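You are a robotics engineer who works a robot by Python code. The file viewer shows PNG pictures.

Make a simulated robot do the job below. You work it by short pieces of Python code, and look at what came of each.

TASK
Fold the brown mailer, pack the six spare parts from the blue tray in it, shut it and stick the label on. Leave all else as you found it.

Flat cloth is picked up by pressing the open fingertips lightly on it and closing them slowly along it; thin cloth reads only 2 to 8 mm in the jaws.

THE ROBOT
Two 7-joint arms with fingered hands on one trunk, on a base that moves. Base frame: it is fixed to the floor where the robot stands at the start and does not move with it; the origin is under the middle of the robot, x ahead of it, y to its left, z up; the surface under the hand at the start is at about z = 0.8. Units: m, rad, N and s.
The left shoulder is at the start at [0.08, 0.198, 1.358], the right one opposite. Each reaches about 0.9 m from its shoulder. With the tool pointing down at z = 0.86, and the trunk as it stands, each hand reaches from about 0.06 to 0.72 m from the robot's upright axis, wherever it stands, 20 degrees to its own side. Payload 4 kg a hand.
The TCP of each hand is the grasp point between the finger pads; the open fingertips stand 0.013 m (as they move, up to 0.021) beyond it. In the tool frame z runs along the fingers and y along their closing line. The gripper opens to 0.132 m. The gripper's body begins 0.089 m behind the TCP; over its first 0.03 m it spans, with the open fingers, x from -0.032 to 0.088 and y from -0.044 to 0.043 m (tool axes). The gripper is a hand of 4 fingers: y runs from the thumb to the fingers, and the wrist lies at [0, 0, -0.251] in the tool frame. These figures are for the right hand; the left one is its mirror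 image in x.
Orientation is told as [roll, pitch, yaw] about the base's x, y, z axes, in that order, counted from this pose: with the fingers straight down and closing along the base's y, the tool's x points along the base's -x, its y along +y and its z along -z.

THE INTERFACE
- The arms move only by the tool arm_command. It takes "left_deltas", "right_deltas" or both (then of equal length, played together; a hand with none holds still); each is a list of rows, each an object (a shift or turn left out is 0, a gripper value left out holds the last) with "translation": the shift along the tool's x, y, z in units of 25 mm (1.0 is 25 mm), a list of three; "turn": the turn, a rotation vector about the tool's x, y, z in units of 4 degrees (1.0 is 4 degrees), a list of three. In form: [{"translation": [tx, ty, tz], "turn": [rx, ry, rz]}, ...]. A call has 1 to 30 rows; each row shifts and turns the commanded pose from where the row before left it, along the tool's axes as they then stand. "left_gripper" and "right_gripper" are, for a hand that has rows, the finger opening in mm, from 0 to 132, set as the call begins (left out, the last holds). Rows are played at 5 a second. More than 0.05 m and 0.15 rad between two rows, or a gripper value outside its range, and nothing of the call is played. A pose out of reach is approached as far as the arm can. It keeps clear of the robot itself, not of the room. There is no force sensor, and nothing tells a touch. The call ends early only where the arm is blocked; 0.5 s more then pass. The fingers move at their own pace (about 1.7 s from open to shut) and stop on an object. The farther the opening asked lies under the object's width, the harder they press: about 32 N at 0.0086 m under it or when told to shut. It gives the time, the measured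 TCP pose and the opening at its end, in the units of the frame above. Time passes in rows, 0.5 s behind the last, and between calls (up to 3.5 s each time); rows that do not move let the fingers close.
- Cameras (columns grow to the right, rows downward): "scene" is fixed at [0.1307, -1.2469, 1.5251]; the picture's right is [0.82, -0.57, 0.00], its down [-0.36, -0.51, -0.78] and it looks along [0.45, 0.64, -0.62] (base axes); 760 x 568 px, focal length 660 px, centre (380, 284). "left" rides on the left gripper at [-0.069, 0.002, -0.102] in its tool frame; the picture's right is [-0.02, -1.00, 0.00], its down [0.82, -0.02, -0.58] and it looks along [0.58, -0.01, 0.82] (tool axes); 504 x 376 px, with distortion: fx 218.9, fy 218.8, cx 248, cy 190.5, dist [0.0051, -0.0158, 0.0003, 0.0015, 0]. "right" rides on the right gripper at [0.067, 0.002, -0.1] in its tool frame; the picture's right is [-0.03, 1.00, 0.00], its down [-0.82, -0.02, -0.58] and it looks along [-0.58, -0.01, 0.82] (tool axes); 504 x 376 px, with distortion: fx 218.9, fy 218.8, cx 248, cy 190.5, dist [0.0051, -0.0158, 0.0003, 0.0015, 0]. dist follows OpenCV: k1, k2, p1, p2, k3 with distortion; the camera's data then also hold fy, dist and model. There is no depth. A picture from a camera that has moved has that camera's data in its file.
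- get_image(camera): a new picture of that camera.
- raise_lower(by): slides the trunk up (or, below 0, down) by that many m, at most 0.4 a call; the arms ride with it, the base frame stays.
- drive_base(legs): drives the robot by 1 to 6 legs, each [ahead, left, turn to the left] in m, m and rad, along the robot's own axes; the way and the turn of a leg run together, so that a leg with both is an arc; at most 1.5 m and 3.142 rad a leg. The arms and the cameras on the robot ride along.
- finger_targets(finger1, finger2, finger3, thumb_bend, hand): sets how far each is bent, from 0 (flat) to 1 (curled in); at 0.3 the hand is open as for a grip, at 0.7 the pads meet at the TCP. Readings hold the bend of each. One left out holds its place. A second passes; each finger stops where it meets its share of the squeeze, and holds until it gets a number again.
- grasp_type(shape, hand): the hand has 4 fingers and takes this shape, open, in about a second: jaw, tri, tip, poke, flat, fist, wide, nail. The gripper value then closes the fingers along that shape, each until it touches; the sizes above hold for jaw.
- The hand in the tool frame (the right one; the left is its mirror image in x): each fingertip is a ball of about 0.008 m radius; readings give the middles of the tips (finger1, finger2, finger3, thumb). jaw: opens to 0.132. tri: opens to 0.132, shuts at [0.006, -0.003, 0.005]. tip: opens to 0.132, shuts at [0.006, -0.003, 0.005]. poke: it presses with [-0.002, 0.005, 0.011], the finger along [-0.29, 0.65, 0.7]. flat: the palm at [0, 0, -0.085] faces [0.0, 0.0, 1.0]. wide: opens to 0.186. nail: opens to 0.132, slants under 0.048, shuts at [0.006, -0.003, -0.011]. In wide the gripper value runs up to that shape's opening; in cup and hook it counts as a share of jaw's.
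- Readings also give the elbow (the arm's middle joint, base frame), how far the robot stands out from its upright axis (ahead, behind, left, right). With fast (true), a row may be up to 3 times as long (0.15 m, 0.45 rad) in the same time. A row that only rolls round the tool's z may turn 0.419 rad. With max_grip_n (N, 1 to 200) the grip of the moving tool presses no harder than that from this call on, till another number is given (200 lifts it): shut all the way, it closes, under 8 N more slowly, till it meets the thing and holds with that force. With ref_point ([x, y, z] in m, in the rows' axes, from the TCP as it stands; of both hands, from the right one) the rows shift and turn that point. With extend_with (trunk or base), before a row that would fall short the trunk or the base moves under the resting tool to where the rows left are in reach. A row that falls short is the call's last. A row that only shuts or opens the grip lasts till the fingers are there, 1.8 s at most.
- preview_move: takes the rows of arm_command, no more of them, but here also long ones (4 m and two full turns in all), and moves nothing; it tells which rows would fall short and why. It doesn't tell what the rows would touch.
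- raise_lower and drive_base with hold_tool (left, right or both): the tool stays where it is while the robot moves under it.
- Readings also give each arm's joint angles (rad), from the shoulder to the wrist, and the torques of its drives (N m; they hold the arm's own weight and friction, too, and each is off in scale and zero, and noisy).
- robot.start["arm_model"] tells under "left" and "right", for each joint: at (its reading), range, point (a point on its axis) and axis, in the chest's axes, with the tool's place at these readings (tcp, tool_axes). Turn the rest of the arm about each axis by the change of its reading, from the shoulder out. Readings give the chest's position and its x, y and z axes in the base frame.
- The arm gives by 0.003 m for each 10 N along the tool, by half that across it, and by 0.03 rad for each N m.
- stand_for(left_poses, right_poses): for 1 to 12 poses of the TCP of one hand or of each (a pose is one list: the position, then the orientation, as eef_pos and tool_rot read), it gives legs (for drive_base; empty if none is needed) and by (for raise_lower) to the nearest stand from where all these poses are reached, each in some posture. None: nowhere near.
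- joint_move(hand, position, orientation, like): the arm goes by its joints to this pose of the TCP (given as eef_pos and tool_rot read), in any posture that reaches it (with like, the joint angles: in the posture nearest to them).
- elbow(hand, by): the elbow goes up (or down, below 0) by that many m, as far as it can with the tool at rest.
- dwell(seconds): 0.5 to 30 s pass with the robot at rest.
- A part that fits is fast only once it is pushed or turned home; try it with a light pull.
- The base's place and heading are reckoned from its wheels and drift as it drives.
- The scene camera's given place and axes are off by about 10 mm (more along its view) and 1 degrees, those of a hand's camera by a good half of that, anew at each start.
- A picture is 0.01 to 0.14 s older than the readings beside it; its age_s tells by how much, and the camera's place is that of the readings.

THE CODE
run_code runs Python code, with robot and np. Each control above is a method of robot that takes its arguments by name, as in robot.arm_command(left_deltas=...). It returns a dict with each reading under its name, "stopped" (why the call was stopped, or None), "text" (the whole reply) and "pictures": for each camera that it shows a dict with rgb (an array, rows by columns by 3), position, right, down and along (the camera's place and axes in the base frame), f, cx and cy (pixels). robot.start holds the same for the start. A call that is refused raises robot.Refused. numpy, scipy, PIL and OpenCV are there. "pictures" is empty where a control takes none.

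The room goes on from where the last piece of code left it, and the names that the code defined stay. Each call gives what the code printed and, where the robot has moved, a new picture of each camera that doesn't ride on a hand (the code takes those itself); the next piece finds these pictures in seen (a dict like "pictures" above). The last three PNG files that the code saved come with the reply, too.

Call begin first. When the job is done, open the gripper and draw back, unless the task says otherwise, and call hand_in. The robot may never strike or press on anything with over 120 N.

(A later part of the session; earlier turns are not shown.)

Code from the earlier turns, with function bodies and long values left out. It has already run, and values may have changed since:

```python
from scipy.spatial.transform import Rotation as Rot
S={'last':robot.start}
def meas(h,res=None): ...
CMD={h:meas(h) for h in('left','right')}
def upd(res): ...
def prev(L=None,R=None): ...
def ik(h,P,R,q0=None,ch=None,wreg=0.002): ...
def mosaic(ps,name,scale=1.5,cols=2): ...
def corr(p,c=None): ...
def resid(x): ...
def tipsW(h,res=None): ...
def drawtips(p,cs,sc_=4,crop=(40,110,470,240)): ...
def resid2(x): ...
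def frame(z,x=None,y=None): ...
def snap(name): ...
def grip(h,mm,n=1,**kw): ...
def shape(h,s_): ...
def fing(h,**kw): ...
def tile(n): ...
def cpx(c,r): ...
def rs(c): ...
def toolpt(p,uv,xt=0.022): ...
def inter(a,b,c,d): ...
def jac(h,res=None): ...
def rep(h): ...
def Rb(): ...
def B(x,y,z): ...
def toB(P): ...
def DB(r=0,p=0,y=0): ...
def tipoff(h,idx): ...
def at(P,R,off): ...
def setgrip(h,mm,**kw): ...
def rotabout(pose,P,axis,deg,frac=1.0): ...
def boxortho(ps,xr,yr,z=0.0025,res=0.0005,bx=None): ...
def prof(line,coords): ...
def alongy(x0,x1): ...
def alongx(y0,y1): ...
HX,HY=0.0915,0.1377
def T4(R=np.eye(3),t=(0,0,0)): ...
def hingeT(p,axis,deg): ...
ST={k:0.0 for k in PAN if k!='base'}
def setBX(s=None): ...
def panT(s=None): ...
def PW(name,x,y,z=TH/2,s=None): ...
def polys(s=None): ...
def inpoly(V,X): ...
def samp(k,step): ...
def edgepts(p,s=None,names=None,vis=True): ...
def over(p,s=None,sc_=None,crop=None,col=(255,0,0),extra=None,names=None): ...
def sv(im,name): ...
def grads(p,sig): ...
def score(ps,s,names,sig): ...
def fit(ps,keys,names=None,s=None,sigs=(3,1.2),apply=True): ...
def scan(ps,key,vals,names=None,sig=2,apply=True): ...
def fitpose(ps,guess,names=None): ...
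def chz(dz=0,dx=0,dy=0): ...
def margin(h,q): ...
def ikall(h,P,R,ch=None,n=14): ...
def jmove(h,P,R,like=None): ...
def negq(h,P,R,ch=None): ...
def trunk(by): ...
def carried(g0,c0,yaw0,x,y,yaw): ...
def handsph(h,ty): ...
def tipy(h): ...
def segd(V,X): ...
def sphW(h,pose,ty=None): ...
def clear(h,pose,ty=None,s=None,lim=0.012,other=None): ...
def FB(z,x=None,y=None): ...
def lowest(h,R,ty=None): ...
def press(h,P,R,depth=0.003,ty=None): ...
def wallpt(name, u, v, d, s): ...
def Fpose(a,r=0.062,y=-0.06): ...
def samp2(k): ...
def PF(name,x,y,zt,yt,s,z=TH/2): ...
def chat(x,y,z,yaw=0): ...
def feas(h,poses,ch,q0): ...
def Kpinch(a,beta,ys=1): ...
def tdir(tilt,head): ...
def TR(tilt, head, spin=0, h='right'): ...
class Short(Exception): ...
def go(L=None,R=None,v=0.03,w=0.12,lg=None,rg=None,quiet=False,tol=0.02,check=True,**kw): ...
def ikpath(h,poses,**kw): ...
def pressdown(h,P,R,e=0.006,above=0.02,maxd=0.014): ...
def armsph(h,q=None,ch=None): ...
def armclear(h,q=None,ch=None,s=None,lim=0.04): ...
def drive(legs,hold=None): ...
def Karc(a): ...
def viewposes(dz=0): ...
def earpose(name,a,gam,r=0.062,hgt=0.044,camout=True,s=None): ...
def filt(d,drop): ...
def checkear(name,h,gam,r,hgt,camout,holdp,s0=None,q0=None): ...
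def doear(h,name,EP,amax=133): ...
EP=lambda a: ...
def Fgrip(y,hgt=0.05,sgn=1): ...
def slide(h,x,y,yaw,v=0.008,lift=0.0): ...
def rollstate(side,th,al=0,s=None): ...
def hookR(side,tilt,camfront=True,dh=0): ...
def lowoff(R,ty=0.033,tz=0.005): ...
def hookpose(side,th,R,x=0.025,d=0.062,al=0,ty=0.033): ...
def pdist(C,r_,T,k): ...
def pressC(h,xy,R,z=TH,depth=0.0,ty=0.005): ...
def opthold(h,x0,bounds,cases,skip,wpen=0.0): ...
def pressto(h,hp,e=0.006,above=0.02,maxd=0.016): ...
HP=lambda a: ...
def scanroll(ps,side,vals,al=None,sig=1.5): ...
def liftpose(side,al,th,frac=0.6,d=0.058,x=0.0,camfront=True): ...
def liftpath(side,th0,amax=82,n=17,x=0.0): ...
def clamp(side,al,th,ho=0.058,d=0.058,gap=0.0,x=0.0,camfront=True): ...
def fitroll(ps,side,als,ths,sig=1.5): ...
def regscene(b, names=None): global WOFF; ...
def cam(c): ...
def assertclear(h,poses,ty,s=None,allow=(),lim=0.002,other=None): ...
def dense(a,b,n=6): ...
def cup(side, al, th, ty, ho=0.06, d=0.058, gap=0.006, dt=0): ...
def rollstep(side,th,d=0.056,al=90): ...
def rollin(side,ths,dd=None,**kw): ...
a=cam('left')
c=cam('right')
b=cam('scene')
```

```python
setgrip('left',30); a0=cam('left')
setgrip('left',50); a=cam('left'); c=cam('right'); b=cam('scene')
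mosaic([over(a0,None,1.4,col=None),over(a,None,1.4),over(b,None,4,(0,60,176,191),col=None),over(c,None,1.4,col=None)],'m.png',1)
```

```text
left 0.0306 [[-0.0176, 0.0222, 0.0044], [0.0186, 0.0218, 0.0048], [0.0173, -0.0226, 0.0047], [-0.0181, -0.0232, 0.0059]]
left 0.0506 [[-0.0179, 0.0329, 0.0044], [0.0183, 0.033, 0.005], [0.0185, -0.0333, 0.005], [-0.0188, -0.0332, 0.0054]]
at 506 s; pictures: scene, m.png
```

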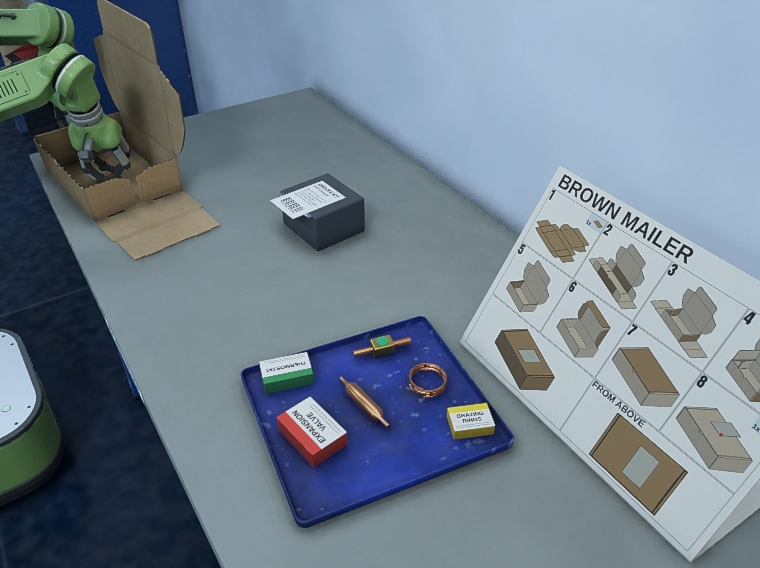

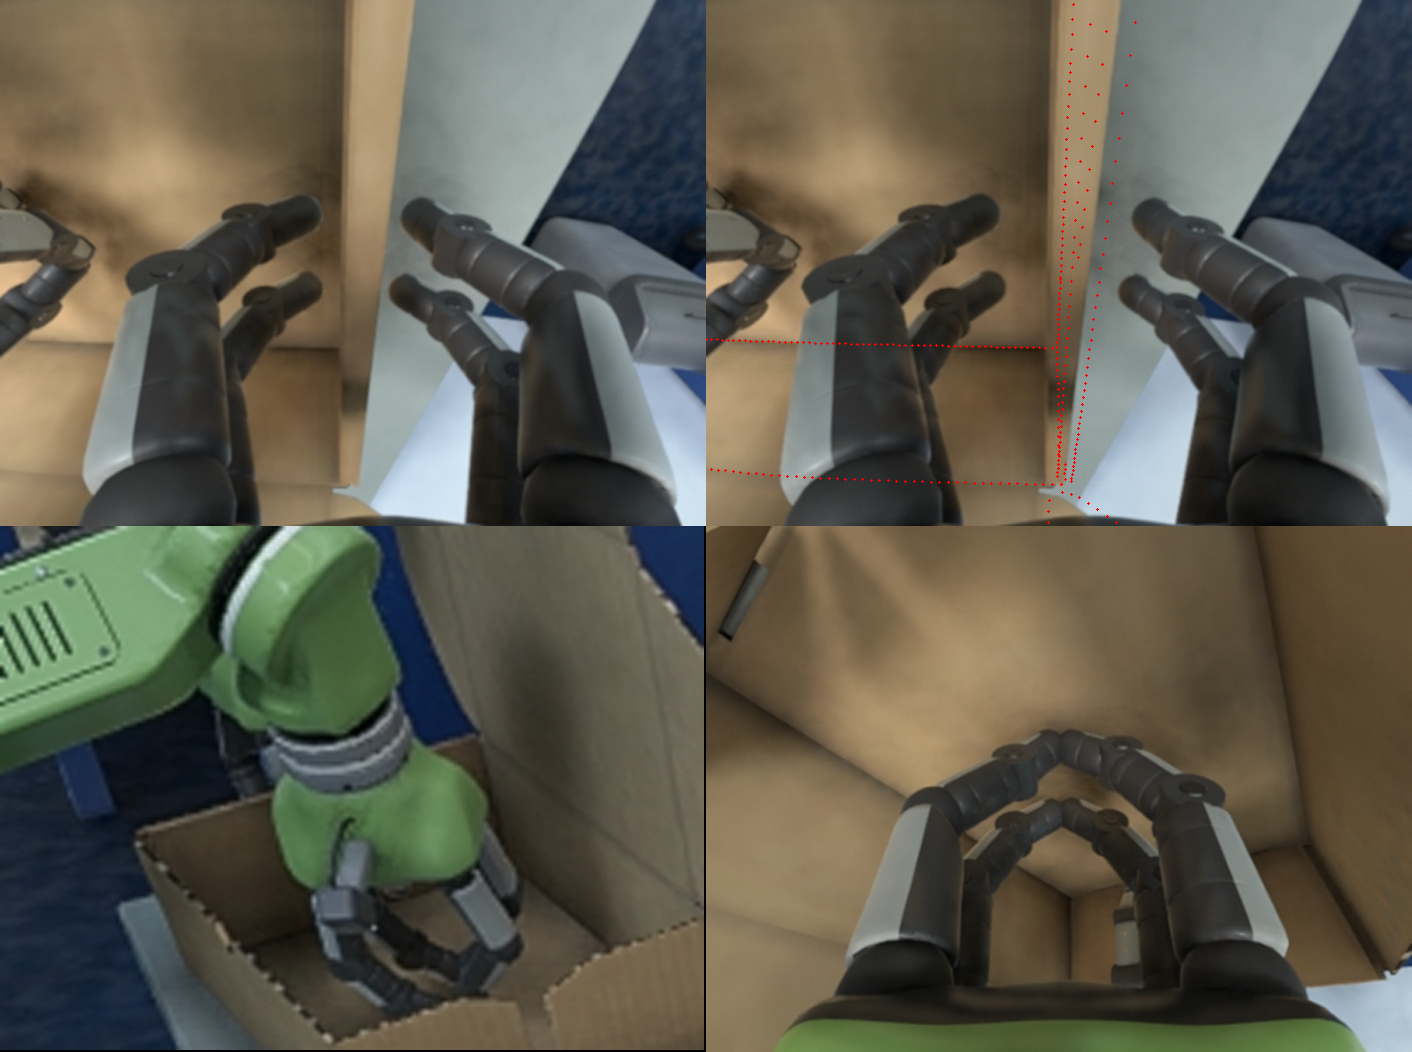

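```python
P_,R_=CMD['left']; PR_,RR_=CMD['right']
go(L=[(P_+[0,0,0.03],R_),(P_+[0,0,0.10],R_)],R=[(PR_+[0,0,0.03],RR_),(PR_+[0,0,0.11],RR_)],quiet=True)
Lv,Rv=viewposes(); go(L=[(B(-0.02,0.17,0.15),hookR('L',5)@Rot.from_euler('z',45,degrees=True).as_matrix()),Lv],R=[(B(-0.03,-0.10,0.15),TR(15,60,0)),(B(-0.05,-0.16,0.17),FB([0.15,0.15,-0.95],x=[-0.5,-1,0]))],lg=100,rg=50,quiet=True); upd(robot.dwell(seconds=0.5))
a=cam('left'); c=cam('right'); b=cam('scene')
fit([a,c],['x','y','yaw']); fit([a,c],['x','y','yaw','F','K','lid'],sigs=(1.2,)); regscene(b)
sv(over(a),'l.png'); sv(over(c,col=None),'r.png')
```

```text
fit {'x': 0.3603, 'y': 0.1037, 'yaw': 6.3} 777.6
fit {'x': 0.3587, 'y': 0.1027, 'yaw': 6.5, 'F': 88.4, 'K': 87.4, 'lid': -0.2} 830.7
fit {'x': 0.357, 'y': 0.1014, 'yaw': 6.3} 479.5
scene offset [-0.0047  0.0026  0.    ]
at 512 s; pictures: scene, l.png, r.png
```

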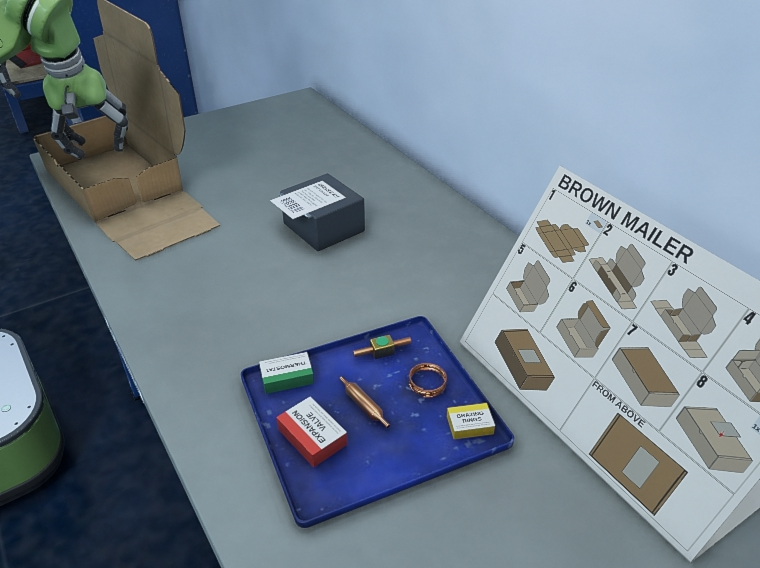

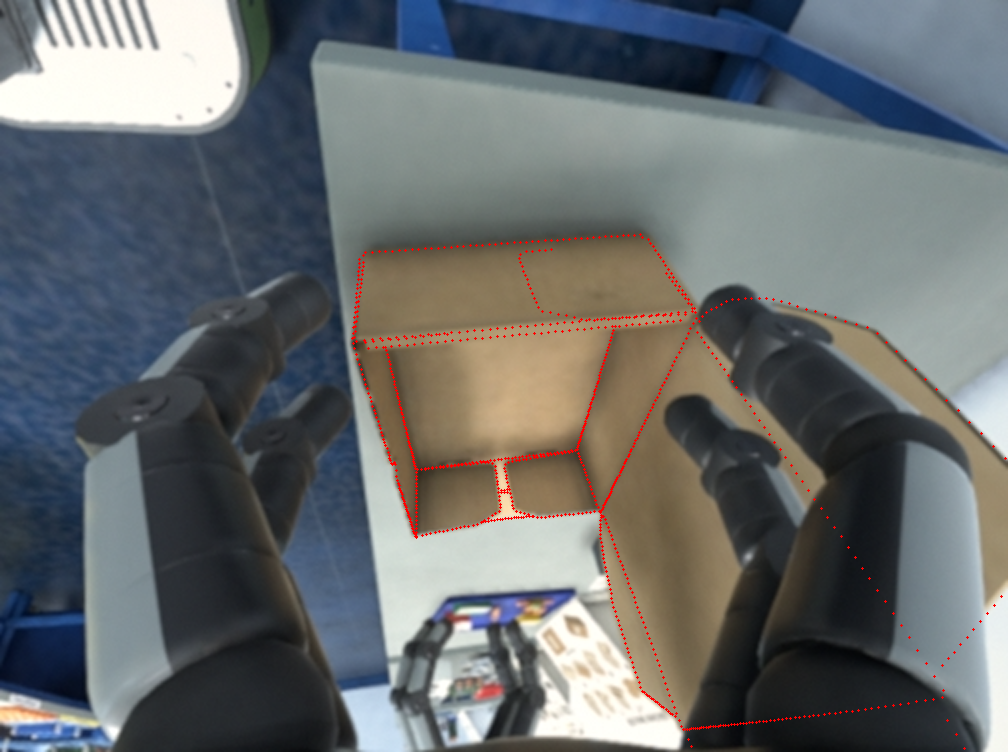

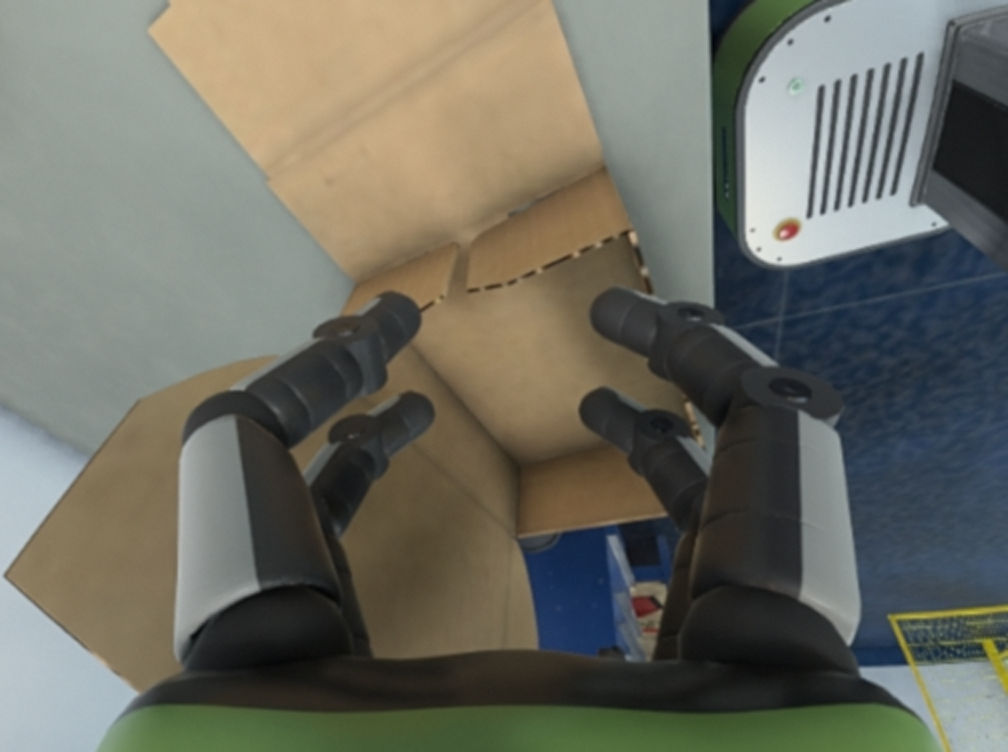

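```python
go(L=([0.28,0.42,0.98],TR(15,-30,60,'left')),R=([0.28,0.0,0.97],TR(25,30,0)),lg=36,quiet=True)
x_,y_,_=S['last']['robot x, y, heading']
drive([[-0.155-x_,-0.13-y_,0]])
g=Fgrip(0.0,0.052,-1); print(np.round(g[1],2)); pre=(g[0]+[0,0,0.07],g[1])
go(L=pre,R=(B(-0.02,-0.33,0.15),hookR('R',35)),quiet=True)
a=cam('left'); c=cam('right'); b=cam('scene')
fitpose([a,c],[(dx,dy,0) for dx in(-0.006,0,0.006) for dy in(-0.006,0,0.006)]); regscene(b)
mosaic([over(a,None,1.4),over(c,None,1.4)],'m.png',1)
```

```text
base [-0.1513, -0.1224, 0.02] [-0.1504, -0.1255, 1.3195] []
[[ 0.11 -0.99  0.03]
 [-0.99 -0.11  0.  ]
 [ 0.   -0.03 -1.  ]]
fit {'x': 0.3585, 'y': 0.0996, 'yaw': 6.8} 850.8
fit {'x': 0.3588, 'y': 0.1054, 'yaw': 6.3} 308.1
scene offset [-0.0051 -0.0031  0.    ]
at 519 s; pictures: scene, m.png
```

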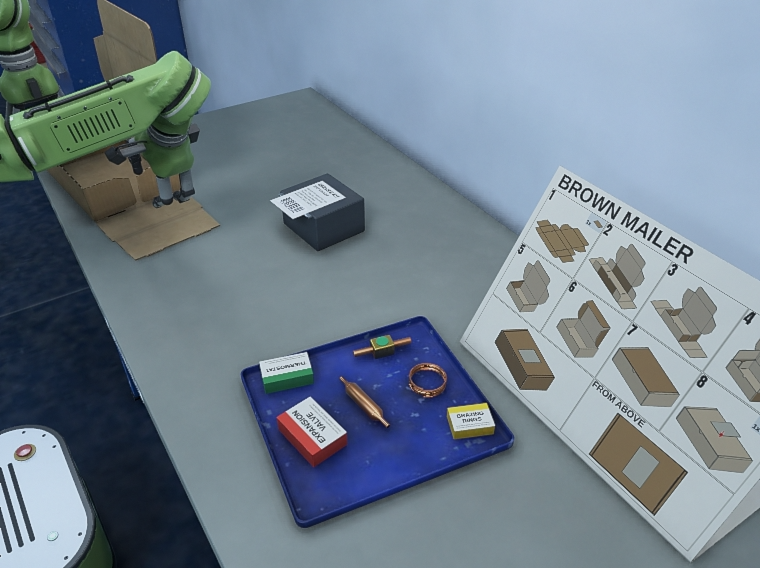

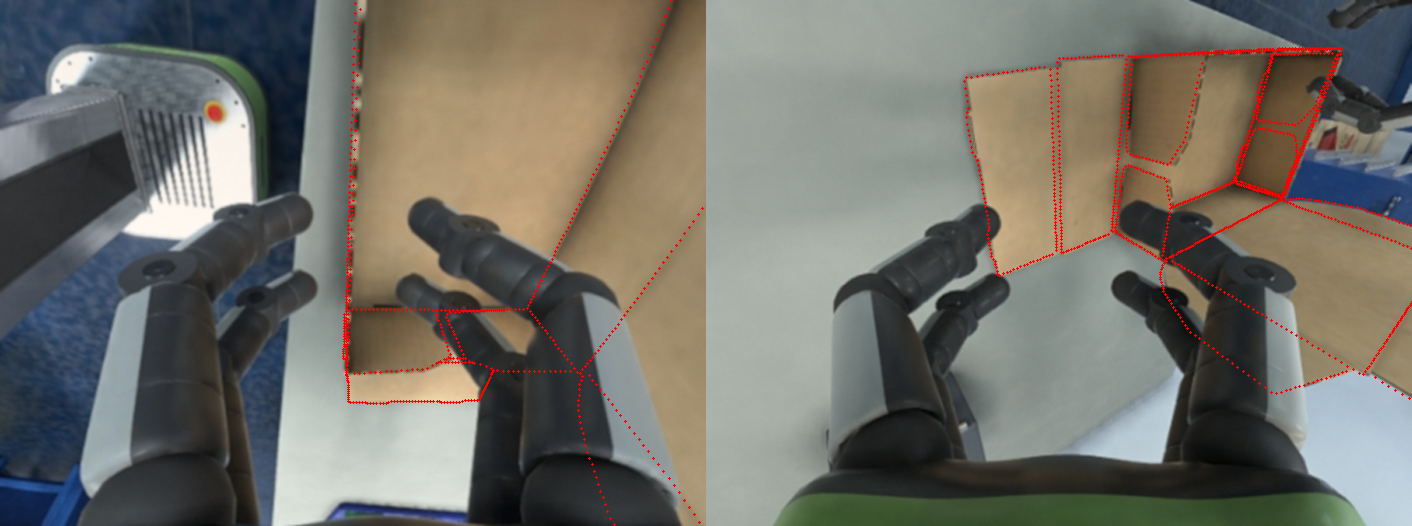

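```python
g=Fgrip(0.0,0.052,-1); go(L=g,v=0.015,quiet=True); setgrip('left',0,max_grip_n=25)
slide('left',0.372,0.05,-5.0)
a=cam('left'); c=cam('right'); b=cam('scene'); fit([a,c,b],['x','y','yaw'])
gL=CMD['left']; piv=B(HX,HY,0); ex=Rb()[:,0]; ey=Rb()[:,1]
def tipped(t):
    return rotabout(rotabout(gL,piv,ey,9*t),piv,-ex,5*t)
RR=hookR('R',45,True); HP=lambda a:hookpose('R',a,RR,x=0.03)
ins=HP(19); pre=(ins[0]-ey*0.045,RR); print(toB(ins[0]),clear('right',ins,0.033,rollstate('R',19)))
go(R=[(pre[0]+[0,0,0.05],RR),pre],quiet=True); rep('right')
go(L=[tipped(t) for t in np.linspace(0,1,8)[1:]],quiet=True); rep('left')
c=cam('right'); b=cam('scene'); mosaic([over(c,None,1.4,col=None),over(b,None,2.8,(0,60,250,250),col=None)],'m.png',1)
```

```text
left 0.0006 [[-0.0176, 0.005, 0.0036], [0.018, 0.0059, 0.0048], [0.0181, -0.0068, 0.005], [-0.0178, -0.0082, 0.0045]]
fit {'x': 0.373, 'y': 0.0509, 'yaw': -4.8} 1015.7
[ 0.03       -0.26443867  0.04071457] {'iR': 'f2T -0', 'table': 'f2T 6'}
right cmd [ 0.377  -0.26    0.8407] err [-1.7  2.9  1.9] rot [-0.1  0.3  0. ] tipz [0.8632 0.8623 0.8157 0.816 ] w 0.0504 tq [-0.09, 12.36, 15.57, 7.92, 0.65, 0.08, -0.01]
left cmd [0.2906 0.0648 0.8933] err [-1.6  0.7 -0.3] rot [-0.1  0.1  0.2] tipz [0.8874 0.8906 0.8881 0.8859] w 0.0001 tq [0.64, 12.29, 7.97, 8.89, -0.02, -0.1, 0.1]
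at 530 s; pictures: scene, m.png
```

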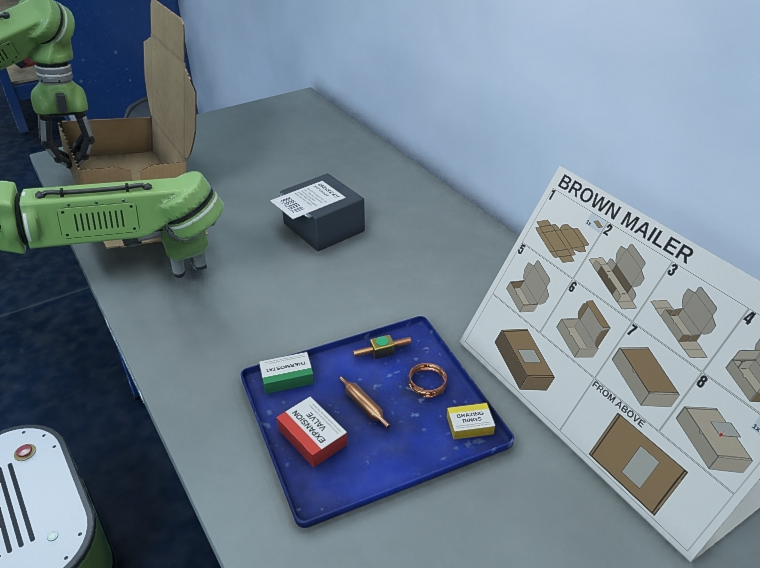

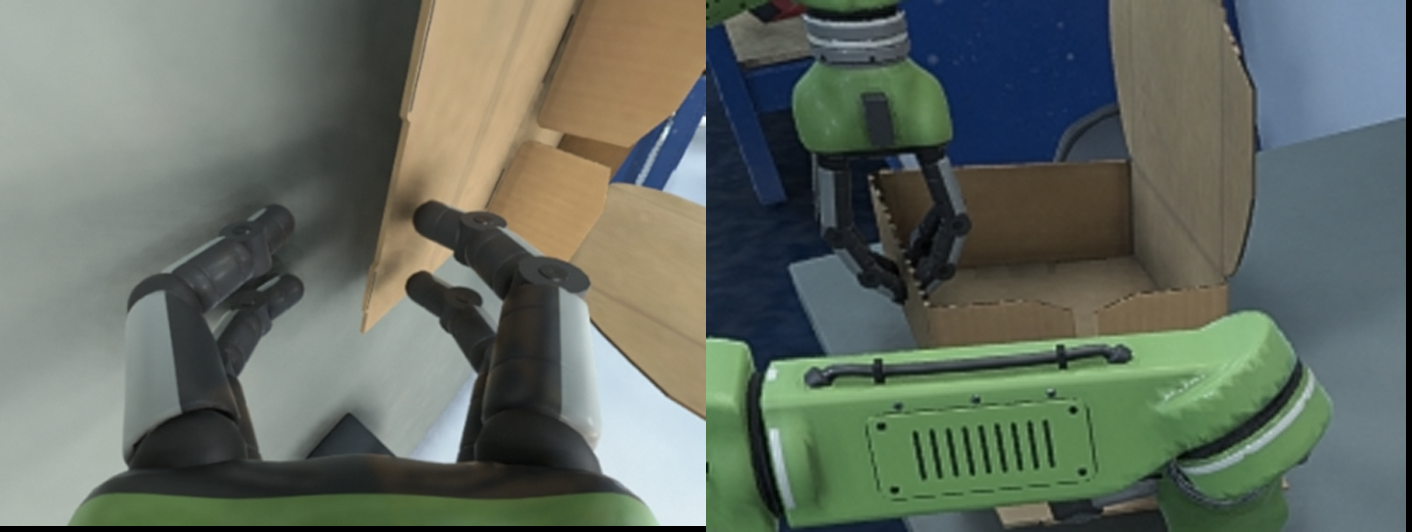

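```python
go(L=tipped(0.8),v=0.005,quiet=True)
go(R=ins,v=0.01,quiet=True); c1=cam('right')
go(L=[tipped(t) for t in np.linspace(0.8,0.0,7)[1:]],quiet=True); rep('left'); rep('right')
setgrip('left',36)
P_,R_=CMD['left']; go(L=[(P_+[0,0,0.03],R_),(P_+[0,0,0.075],R_)],quiet=True)
c=cam('right'); a=cam('left'); b=cam('scene')
ST.update(rollstate('R',12,2)); fit([a,c,b],['x','y','yaw','roll','z'],names=['base','F','K','eFR','eKR','oL','lid','dR']); fitroll([a,c],'R',np.arange(-2,8,2.),np.arange(0,24,3.))
mosaic([over(c1,None,1.4,col=None),over(c,None,1.4),over(a,None,1.4),over(b,None,2.8,(0,60,250,250))],'m.png',1)
```

```text
left cmd [0.2794 0.0581 0.8532] err [-0.8  0.1  0.5] rot [-0.2 -0.2 -0.1] tipz [0.8488 0.8488 0.8483 0.8494] w 0.0012 tq [1.49, 9.58, 7.28, 8.94, -0.09, -0.2, 0.02]
right cmd [ 0.3807 -0.2151  0.8407] err [-0.9  1.9  1.2] rot [-0.1  0.1 -0.1] tipz [0.8624 0.8616 0.8151 0.8152] w 0.051 tq [-0.49, 12.23, 16.07, 8.39, 0.73, 0.28, -0.02]
left 0.0364 [[-0.0183, 0.0265, 0.0049], [0.018, 0.0262, 0.0053], [0.0186, -0.0264, 0.0048], [-0.0175, -0.0264, 0.0047]]
fit {'x': 0.3678, 'y': 0.0477, 'yaw': -5.2, 'roll': -0.3, 'z': 0.0012} 546.2
al,th [-2.1 25.2] 88.0
at 537 s; pictures: scene, m.png
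```

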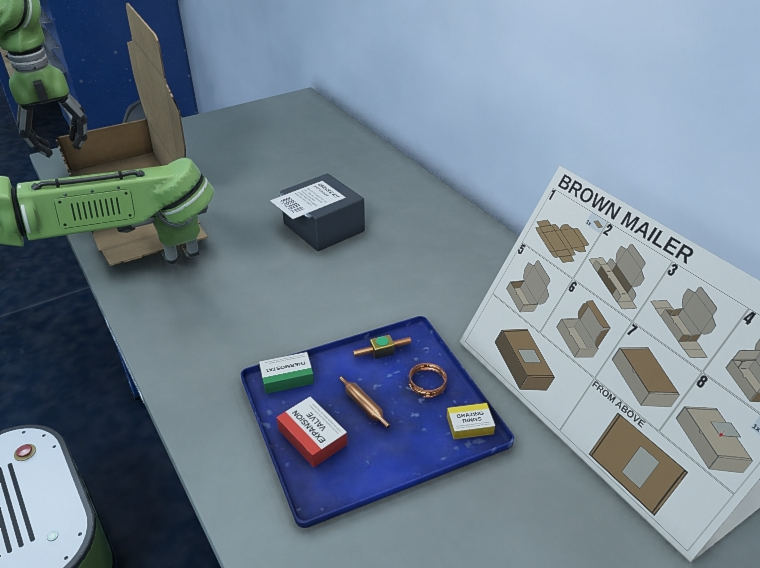

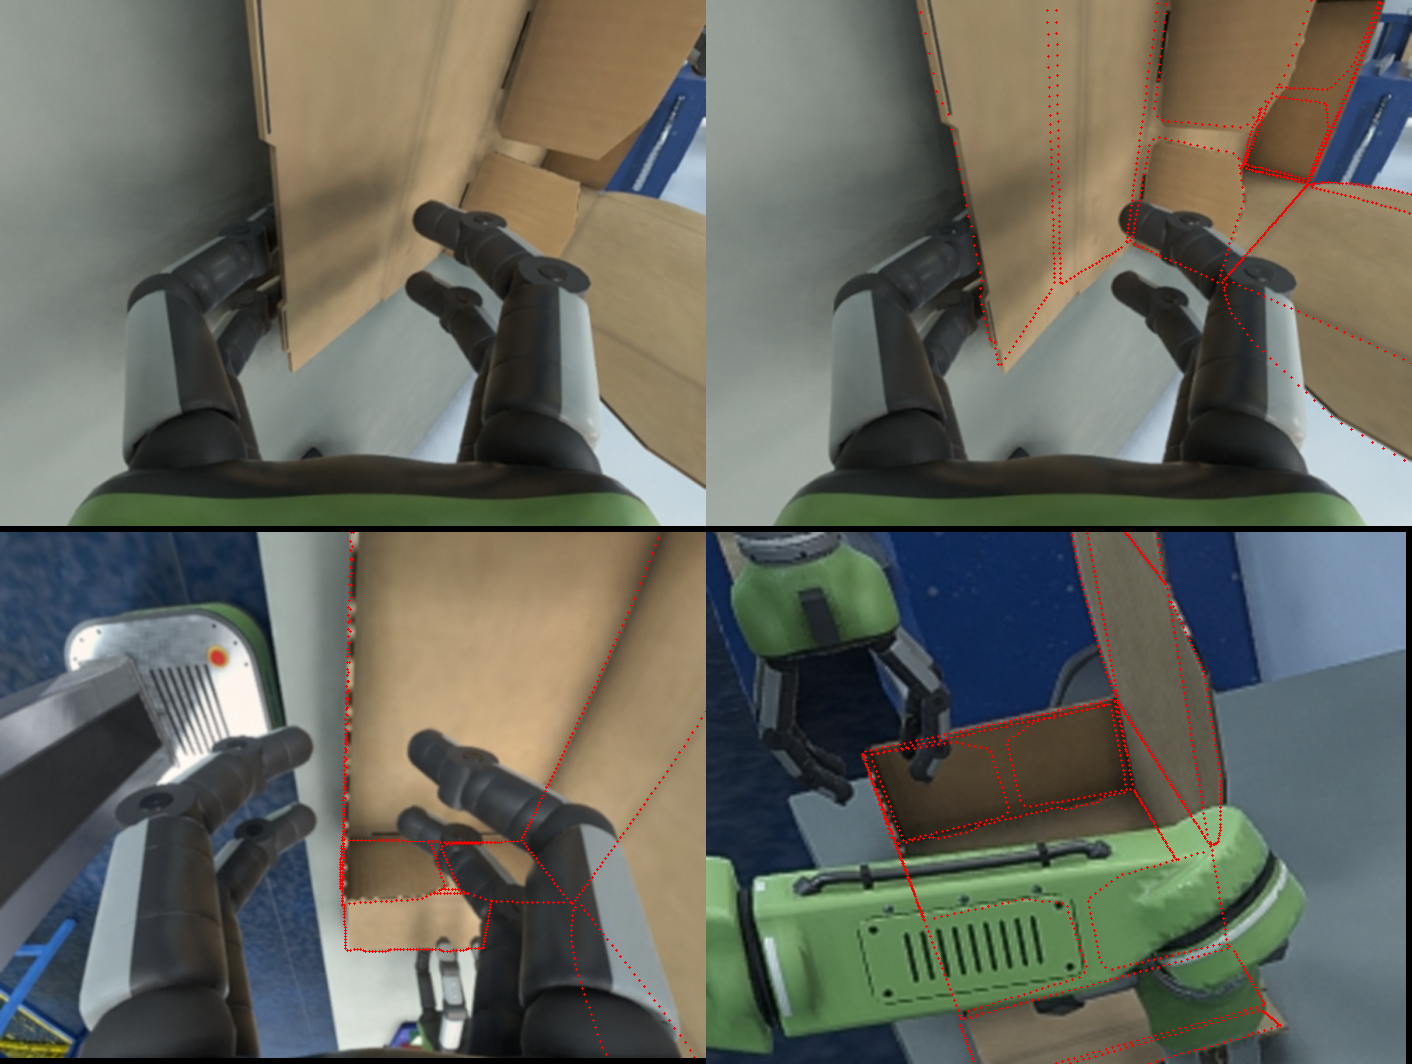

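```python
ST.update(roll=0,z=0); ST.update(rollstate('R',19,0))
RHo=TR(25,1,90,'left'); print(np.round(RHo,2)); hp=pressC('left',(-0.032,-0.172),RHo)
RR=hookR('R',45,True); HP=lambda a:hookpose('R',a,RR,x=0.03)
for a_ in (19,60,103): print(clear('left',hp,0.005,rollstate('R',a_),other=(HP(a_),0.033)))
W=[(B(-0.075,-0.10,0.13),TR(12,0,90,'left')),(hp[0]+Rb()@[-0.01,0,0.09],RHo),(hp[0]+[0,0,0.03],RHo)]
go(lg=0,quiet=True); upd(robot.dwell(seconds=0.6))
assertclear('left',dense(CMD['left'],W[0])+dense(W[0],W[1])+dense(W[1],W[2]),0.005,other=(CMD['right'],None))
go(L=W,quiet=True); pressto('left',hp,0.008,above=0.02)
c=cam('right'); a=cam('left'); b=cam('scene'); fit([a,c,b],['x','y','yaw'],names=['base','F','K','eFR','eKR','oR','oL','lid','dR'],sigs=(2,1.2)); scanroll([a,c],'R',np.arange(5,30,1.),0)
mosaic([over(c,None,1.4),over(a,None,1.4)],'m.png',1)
```

```text
[[-0.07 -0.9   0.42]
 [-1.    0.07 -0.03]
 [ 0.   -0.42 -0.91]]
{'base': 'f0T 10', 'F': 'f0p 8', 'oR': 'f0T -0', 'eFR': 'f0m 8', 'table': 'f0T 2'}
{'base': 'f0T 10', 'F': 'f0p 8', 'oR': 'f0T -0', 'eFR': 'f0m 8', 'table': 'f0T 2', 'hand': 'f2p-f0T 29'}
{'base': 'f0T 10', 'F': 'f0p 8', 'oR': 'f0T -0', 'iR': 'f2p 1', 'eFR': 'f0m 8', 'table': 'f0T 2', 'hand': 'f2m-f3T 19'}
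press left depth 0.0082 err 0.008
fit {'x': 0.373, 'y': 0.0539, 'yaw': -4.9} 420.2
roll [(20.0, 105.9), (10.0, 18.1), (5.0, 14.4)]
at 546 s; pictures: scene, m.png
```

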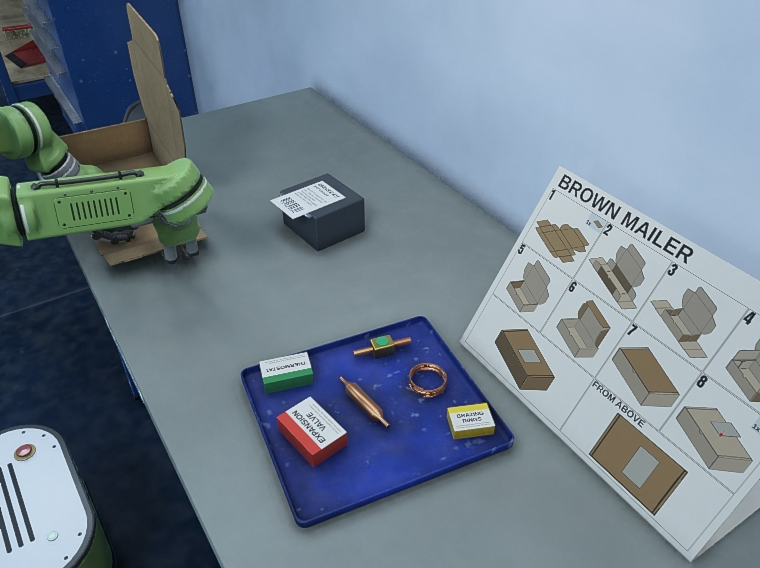

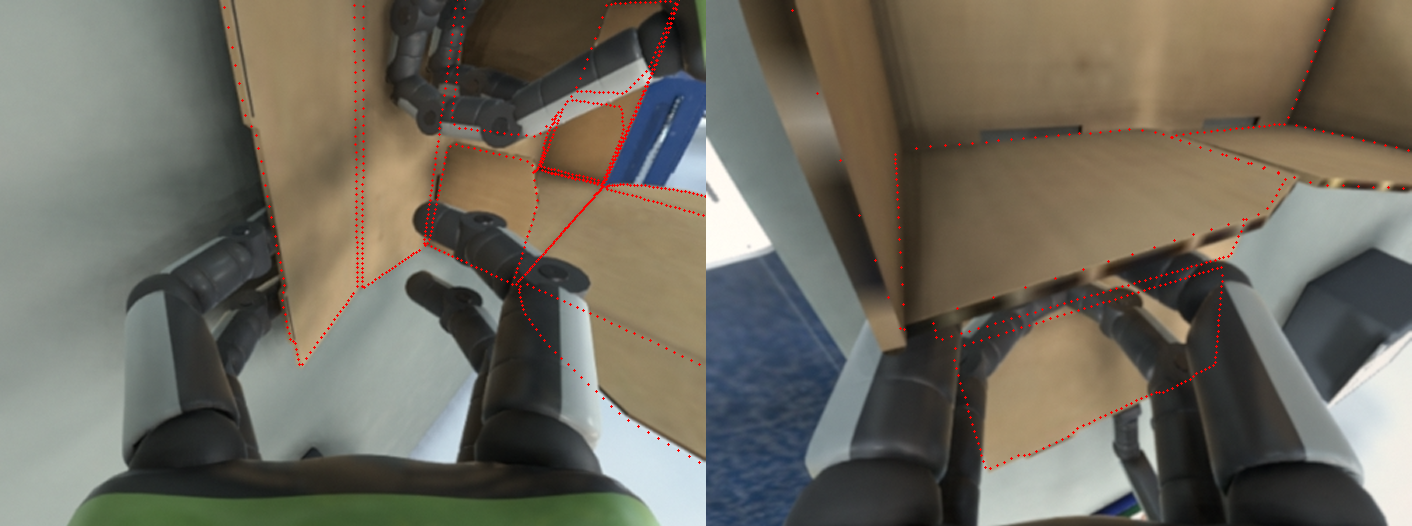

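```python
RR=hookR('R',45,True); HP=lambda a:hookpose('R',a,RR,x=0.03)
print(clear('left',meas('left'),0.005,rollstate('R',98),other=(HP(98),0.033)))
go(R=[HP(a) for a in np.linspace(22,98,16)],quiet=True); rep('right'); rep('left'); c1=cam('right')
go(R=[HP(a) for a in np.linspace(98,38,10)[1:]],quiet=True); c=cam('right'); scanroll([c],'R',np.arange(30,80,1.),0)
RHb=TR(15,-50,6,'left'); hb=pressC('left',(-0.001,0.015),RHb)
P_,R_=CMD['left']
W=[(P_-R_[:,2]*0.02+[0,0,0.015],R_),(P_+Rb()@[-0.03,0,0.10],R_),(B(-0.04,-0.07,0.13),TR(18,-20,50,'left')),(B(-0.008,0.015,0.09),RHb)]
assertclear('left',dense(W[0],W[1])+dense(W[1],W[2])+dense(W[2],W[3])+[hb],0.005,other=(CMD['right'],None),allow=['base','table'])
go(L=W,quiet=True); pressto('left',hb,0.008)
go(R=[HP(a) for a in np.linspace(42,141,17)[1:]],quiet=True); rep('right'); c2=cam('right')
go(R=[HP(a) for a in np.linspace(141,75,10)[1:]],quiet=True); a=cam('left'); b=cam('scene'); c=cam('right')
fit([a,c],['x','y','yaw'],names=['base','F','K','eFR','eKR','oR','oL','lid','dR'],sigs=(1.5,)); scanroll([a,b,c],'R',np.arange(70,125,1.),0)
mosaic([over(c1,rollstate('R',98),1.4),over(c2,rollstate('R',141),1.4),over(c,None,1.4),over(b,None,2.8,(0,60,250,250))],'m.png',1)
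```

```text
{'oR': 'f1T -0', 'tR': 'f1d 10', 'iR': 'f2p -1', 'table': 'f1T 2', 'hand': 'f2m-f3T 22'}
right cmd [ 0.3857 -0.1489  0.8961] err [-1.6  2.9 -0.9] rot [-0.3  0.2  0. ] tipz [0.9156 0.9148 0.8685 0.8686] w 0.05 tq [-2.04, 12.34, 16.89, 8.98, 1.17, 0.83, -0.03]
left cmd [ 0.3181 -0.1206  0.808 ] err [ 0.1 -1.2  7.9] rot [ 0.2 -0.3  0.3] tipz [0.8105 0.8108 0.8152 0.8132] w 0.0 tq [0.54, 2.11, 2.36, 2.54, 0.78, 0.1, -0.03]
roll [(53.0, 70.3), (56.0, 57.5), (63.0, 13.5)]
press left depth 0.0054 err 0.0077
right cmd [ 0.3896 -0.1039  0.8809] err [-1.6  0.6  1.2] rot [-0.1  0.1 -0. ] tipz [0.9026 0.9018 0.8555 0.8554] w 0.0503 tq [-2.01, 10.89, 15.81, 8.58, 0.74, 0.42, -0.09]
fit {'x': 0.3704, 'y': 0.0526, 'yaw': -4.7} 416.6
roll [(89.0, 114.4), (92.0, 100.7), (71.0, 35.9)]
at 564 s; pictures: scene, m.png
```

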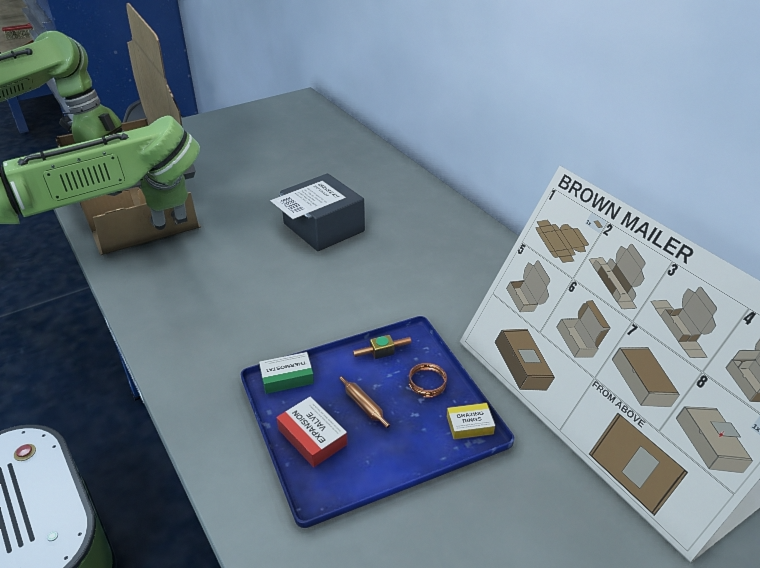

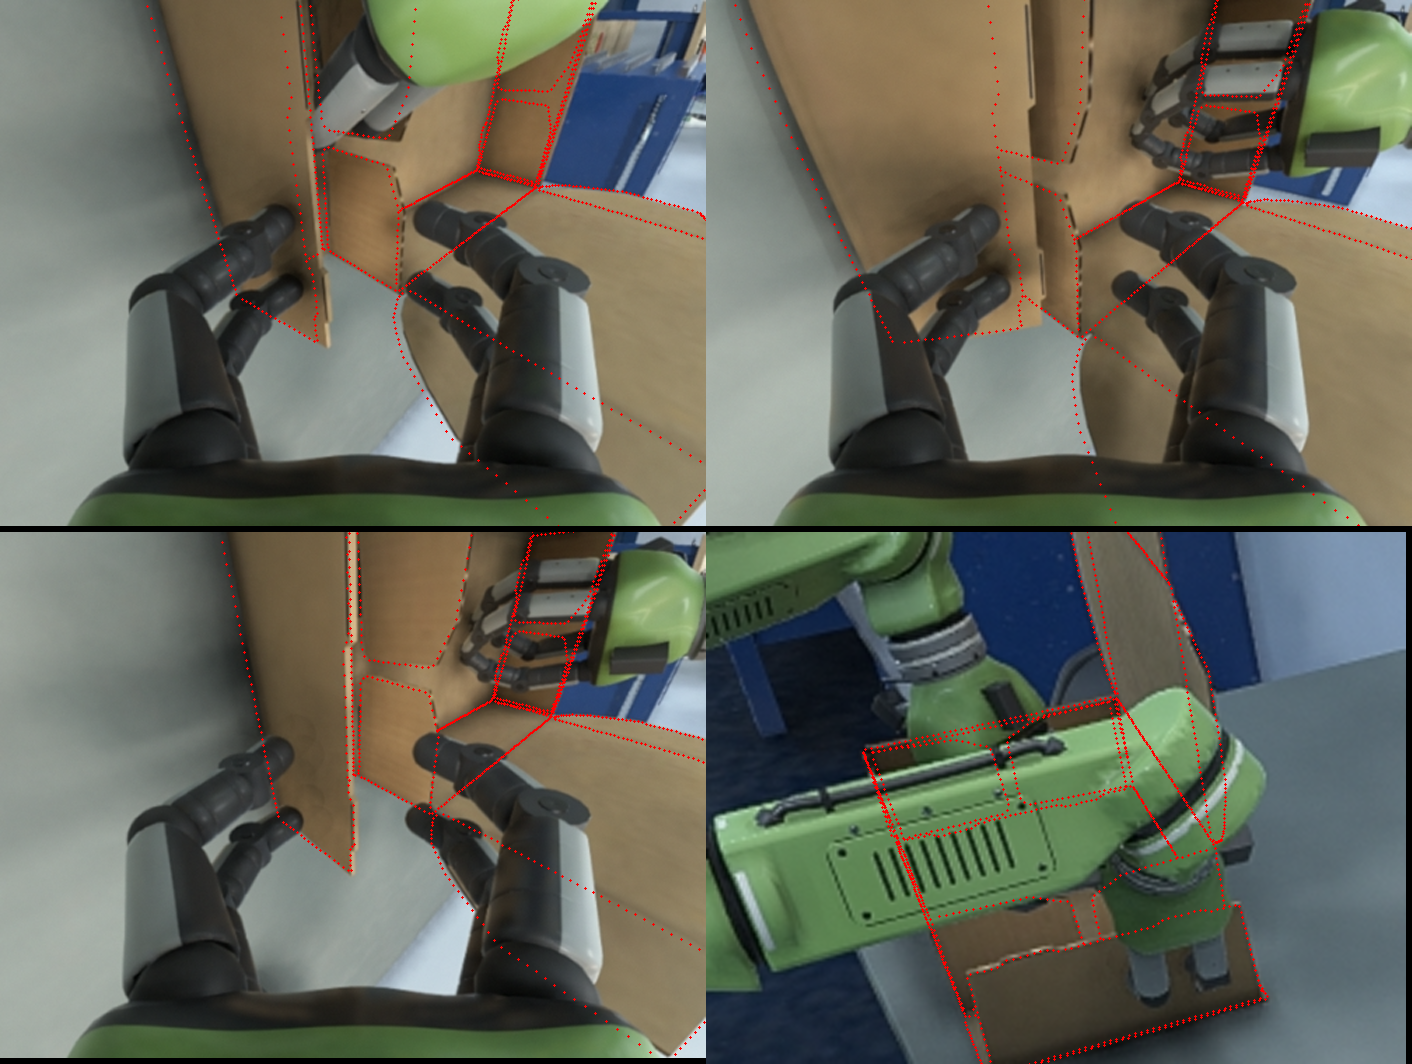

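```python
th0=89; LPs=liftpath('R',th0)
g=liftpose('R',0,th0); pre=(g[0]+[0,0,0.045],g[1]); P_,R_=CMD['right']
assertclear('right',[liftpose('R',al,th) for al,th in LPs[::2]],0.006,[rollstate('R',th,al) for al,th in LPs[::2]],allow=['iR'],other=(meas('left'),None))
go(R=[(P_+Rb()@[0,-0.015,0.04],R_),pre],rg=36,quiet=True)
go(R=g,v=0.012,quiet=True); c0=cam('right'); setgrip('right',0,max_grip_n=25)
go(R=[liftpose('R',al,th) for al,th in LPs[1:]],quiet=True); rep('right'); rep('left'); c1=cam('right')
go(R=[liftpose('R',al,th) for al,th in zip(np.linspace(82,42,8)[1:],np.linspace(42,75,8)[1:])],quiet=True)
setgrip('right',60); c2=cam('right')
P_,R_=CMD['right']; go(R=[(P_-R_[:,2]*0.035,R_),(P_-R_[:,2]*0.035+Rb()@[0,-0.06,0.01],hookR('R',10))],quiet=True)
a=cam('left'); c=cam('right'); b=cam('scene'); fitroll([b,c,c2],'R',np.arange(30,56,3.),np.arange(60,100,3.))
fit([a,c,c2],['x','y','yaw'],sigs=(1.5,))
mosaic([over(c0,rollstate('R',89,0),1.4),over(c1,rollstate('R',42,82),1.4),over(c,None,1.4),over(b,None,2.8,(0,60,250,250))],'m.png',1)
```

```text
right 0.0 [[0.0182, 0.0055, 0.0058], [-0.0178, 0.0052, 0.0053], [-0.018, -0.0058, 0.0043], [0.0188, -0.0057, 0.0046]]
right cmd [ 0.361  -0.0616  0.9334] err [ 0.3 -0.6  0.3] rot [-0.1 -0.1 -0.2] tipz [0.9261 0.9269 0.9317 0.9314] w 0.0 tq [-2.34, 19.23, 17.37, 9.37, 0.36, -0.05, -0.09]
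left cmd [0.3725 0.07   0.8137] err [1.3 1.  6.9] rot [ 0.4 -0.   0.3] tipz [0.8123 0.8207 0.8219 0.812 ] w 0.0 tq [1.13, 6.29, 2.64, 2.44, -0.57, 0.07, -0.05]
right 0.0602 [[0.0176, 0.0373, 0.0049], [-0.0184, 0.0381, 0.0043], [-0.0179, -0.0382, 0.0054], [0.0189, -0.0375, 0.0045]]
al,th [44.7 67.5] 344.5
fit {'x': 0.3708, 'y': 0.0544, 'yaw': -4.4} 794.6
at 580 s; pictures: scene, m.png
```

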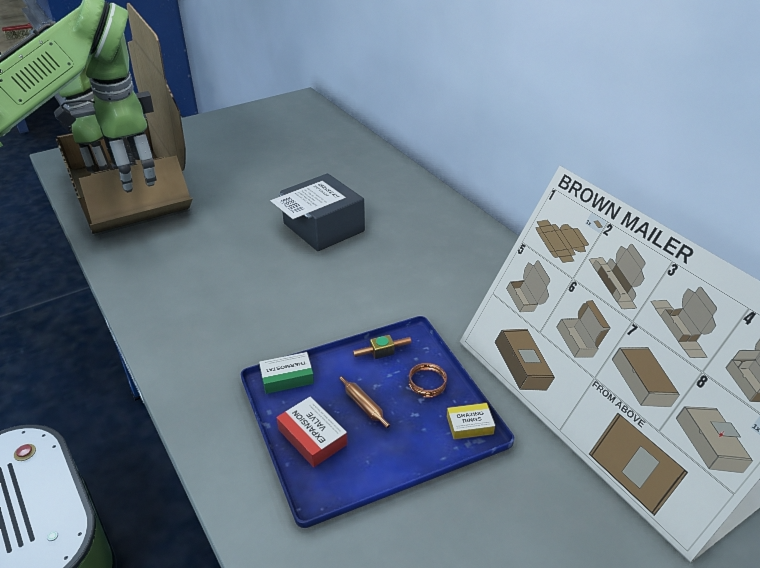

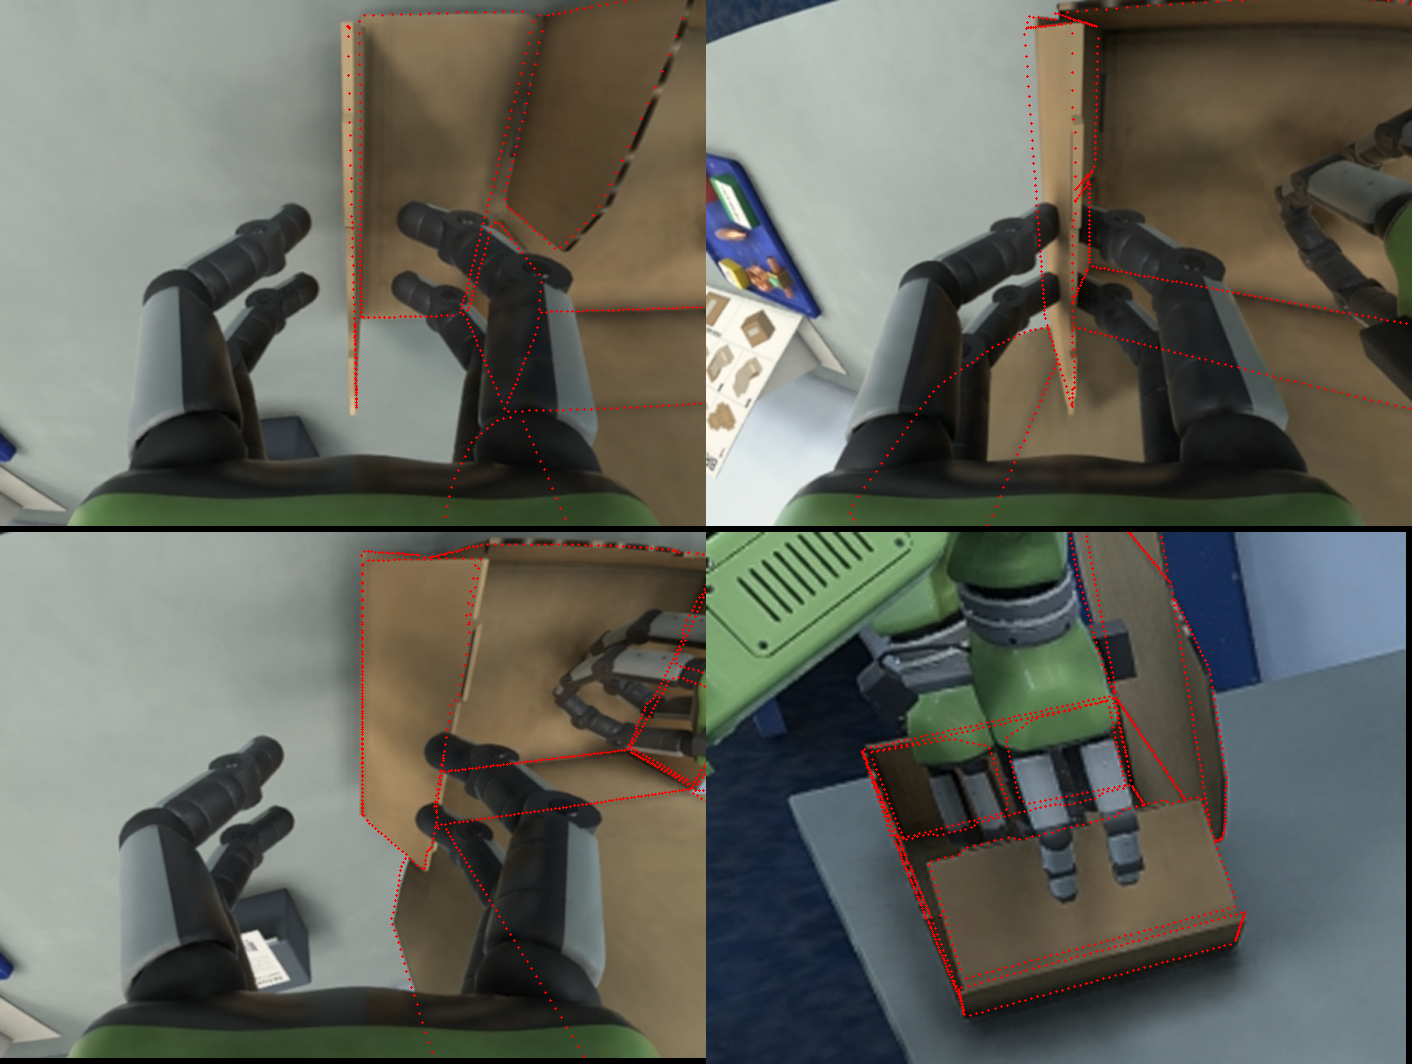

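```python
al0=ST['oR']; th0=ST['tR']*2; TY=0.050
def cupR(al): return cup('R',al,th0,TY,dt=-float(np.interp(al,[40,65],[12,0])))
p0=cupR(al0-5); pre=(p0[0]-p0[1][:,2]*0.045,p0[1]); mid=(B(0,-0.30,0.15),hookR('R',50))
q=np.array(S['last']['right_joint angles'])
for p_,al in zip([mid,pre,p0]+[cupR(a) for a in (al0,60,75,89)],(al0,al0,al0,al0,60,75,89)):
    q,e=ik('right',*p_,q); A_=armsph('right',q); print(round(al),clear('right',p_,TY,rollstate('R',th0,al),lim=0.02,other=(meas('left'),None)),round(e,4),np.round((A_[:,2]-A_[:,3]).min(),3))
t=prev(R=[mid,pre,p0]+[cupR(a) for a in (al0,60,75,89)])
```

```text
45 {} 0.0 1.033
45 {} 0.0 0.864
45 {'oR': 'f2T 5', 'tR': 'f2T 15', 'iR': 'f0T 0', 'table': 'f2d 18'} 0.0 0.858
45 {'oR': 'f2T -0', 'tR': 'f2d 11', 'iR': 'f0T -5'} 0.0 0.875
60 {'oR': 'f2T -1', 'tR': 'f2T 11', 'iR': 'f0T 7'} 0.0 0.919
75 {'oR': 'f2T -1', 'tR': 'f2T 11', 'iR': 'f0T 11', 'eFR': 'f3T 20', 'eKR': 'f2T 17'} 0.0 0.975
89 {'oR': 'f2T -1', 'tR': 'f2T 11', 'iR': 'f0T 11', 'eFR': 'f3T 6', 'eKR': 'f2T 3'} 0.0 1.01
every row is in reach
right fingertips at the last pose, as now bent (base frame): [[0.346, -0.028, 0.923], [0.382, -0.031, 0.923], [0.377, -0.084, 0.869], [0.341, -0.081, 0.869]]
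at 580 s; pictures: scene
```

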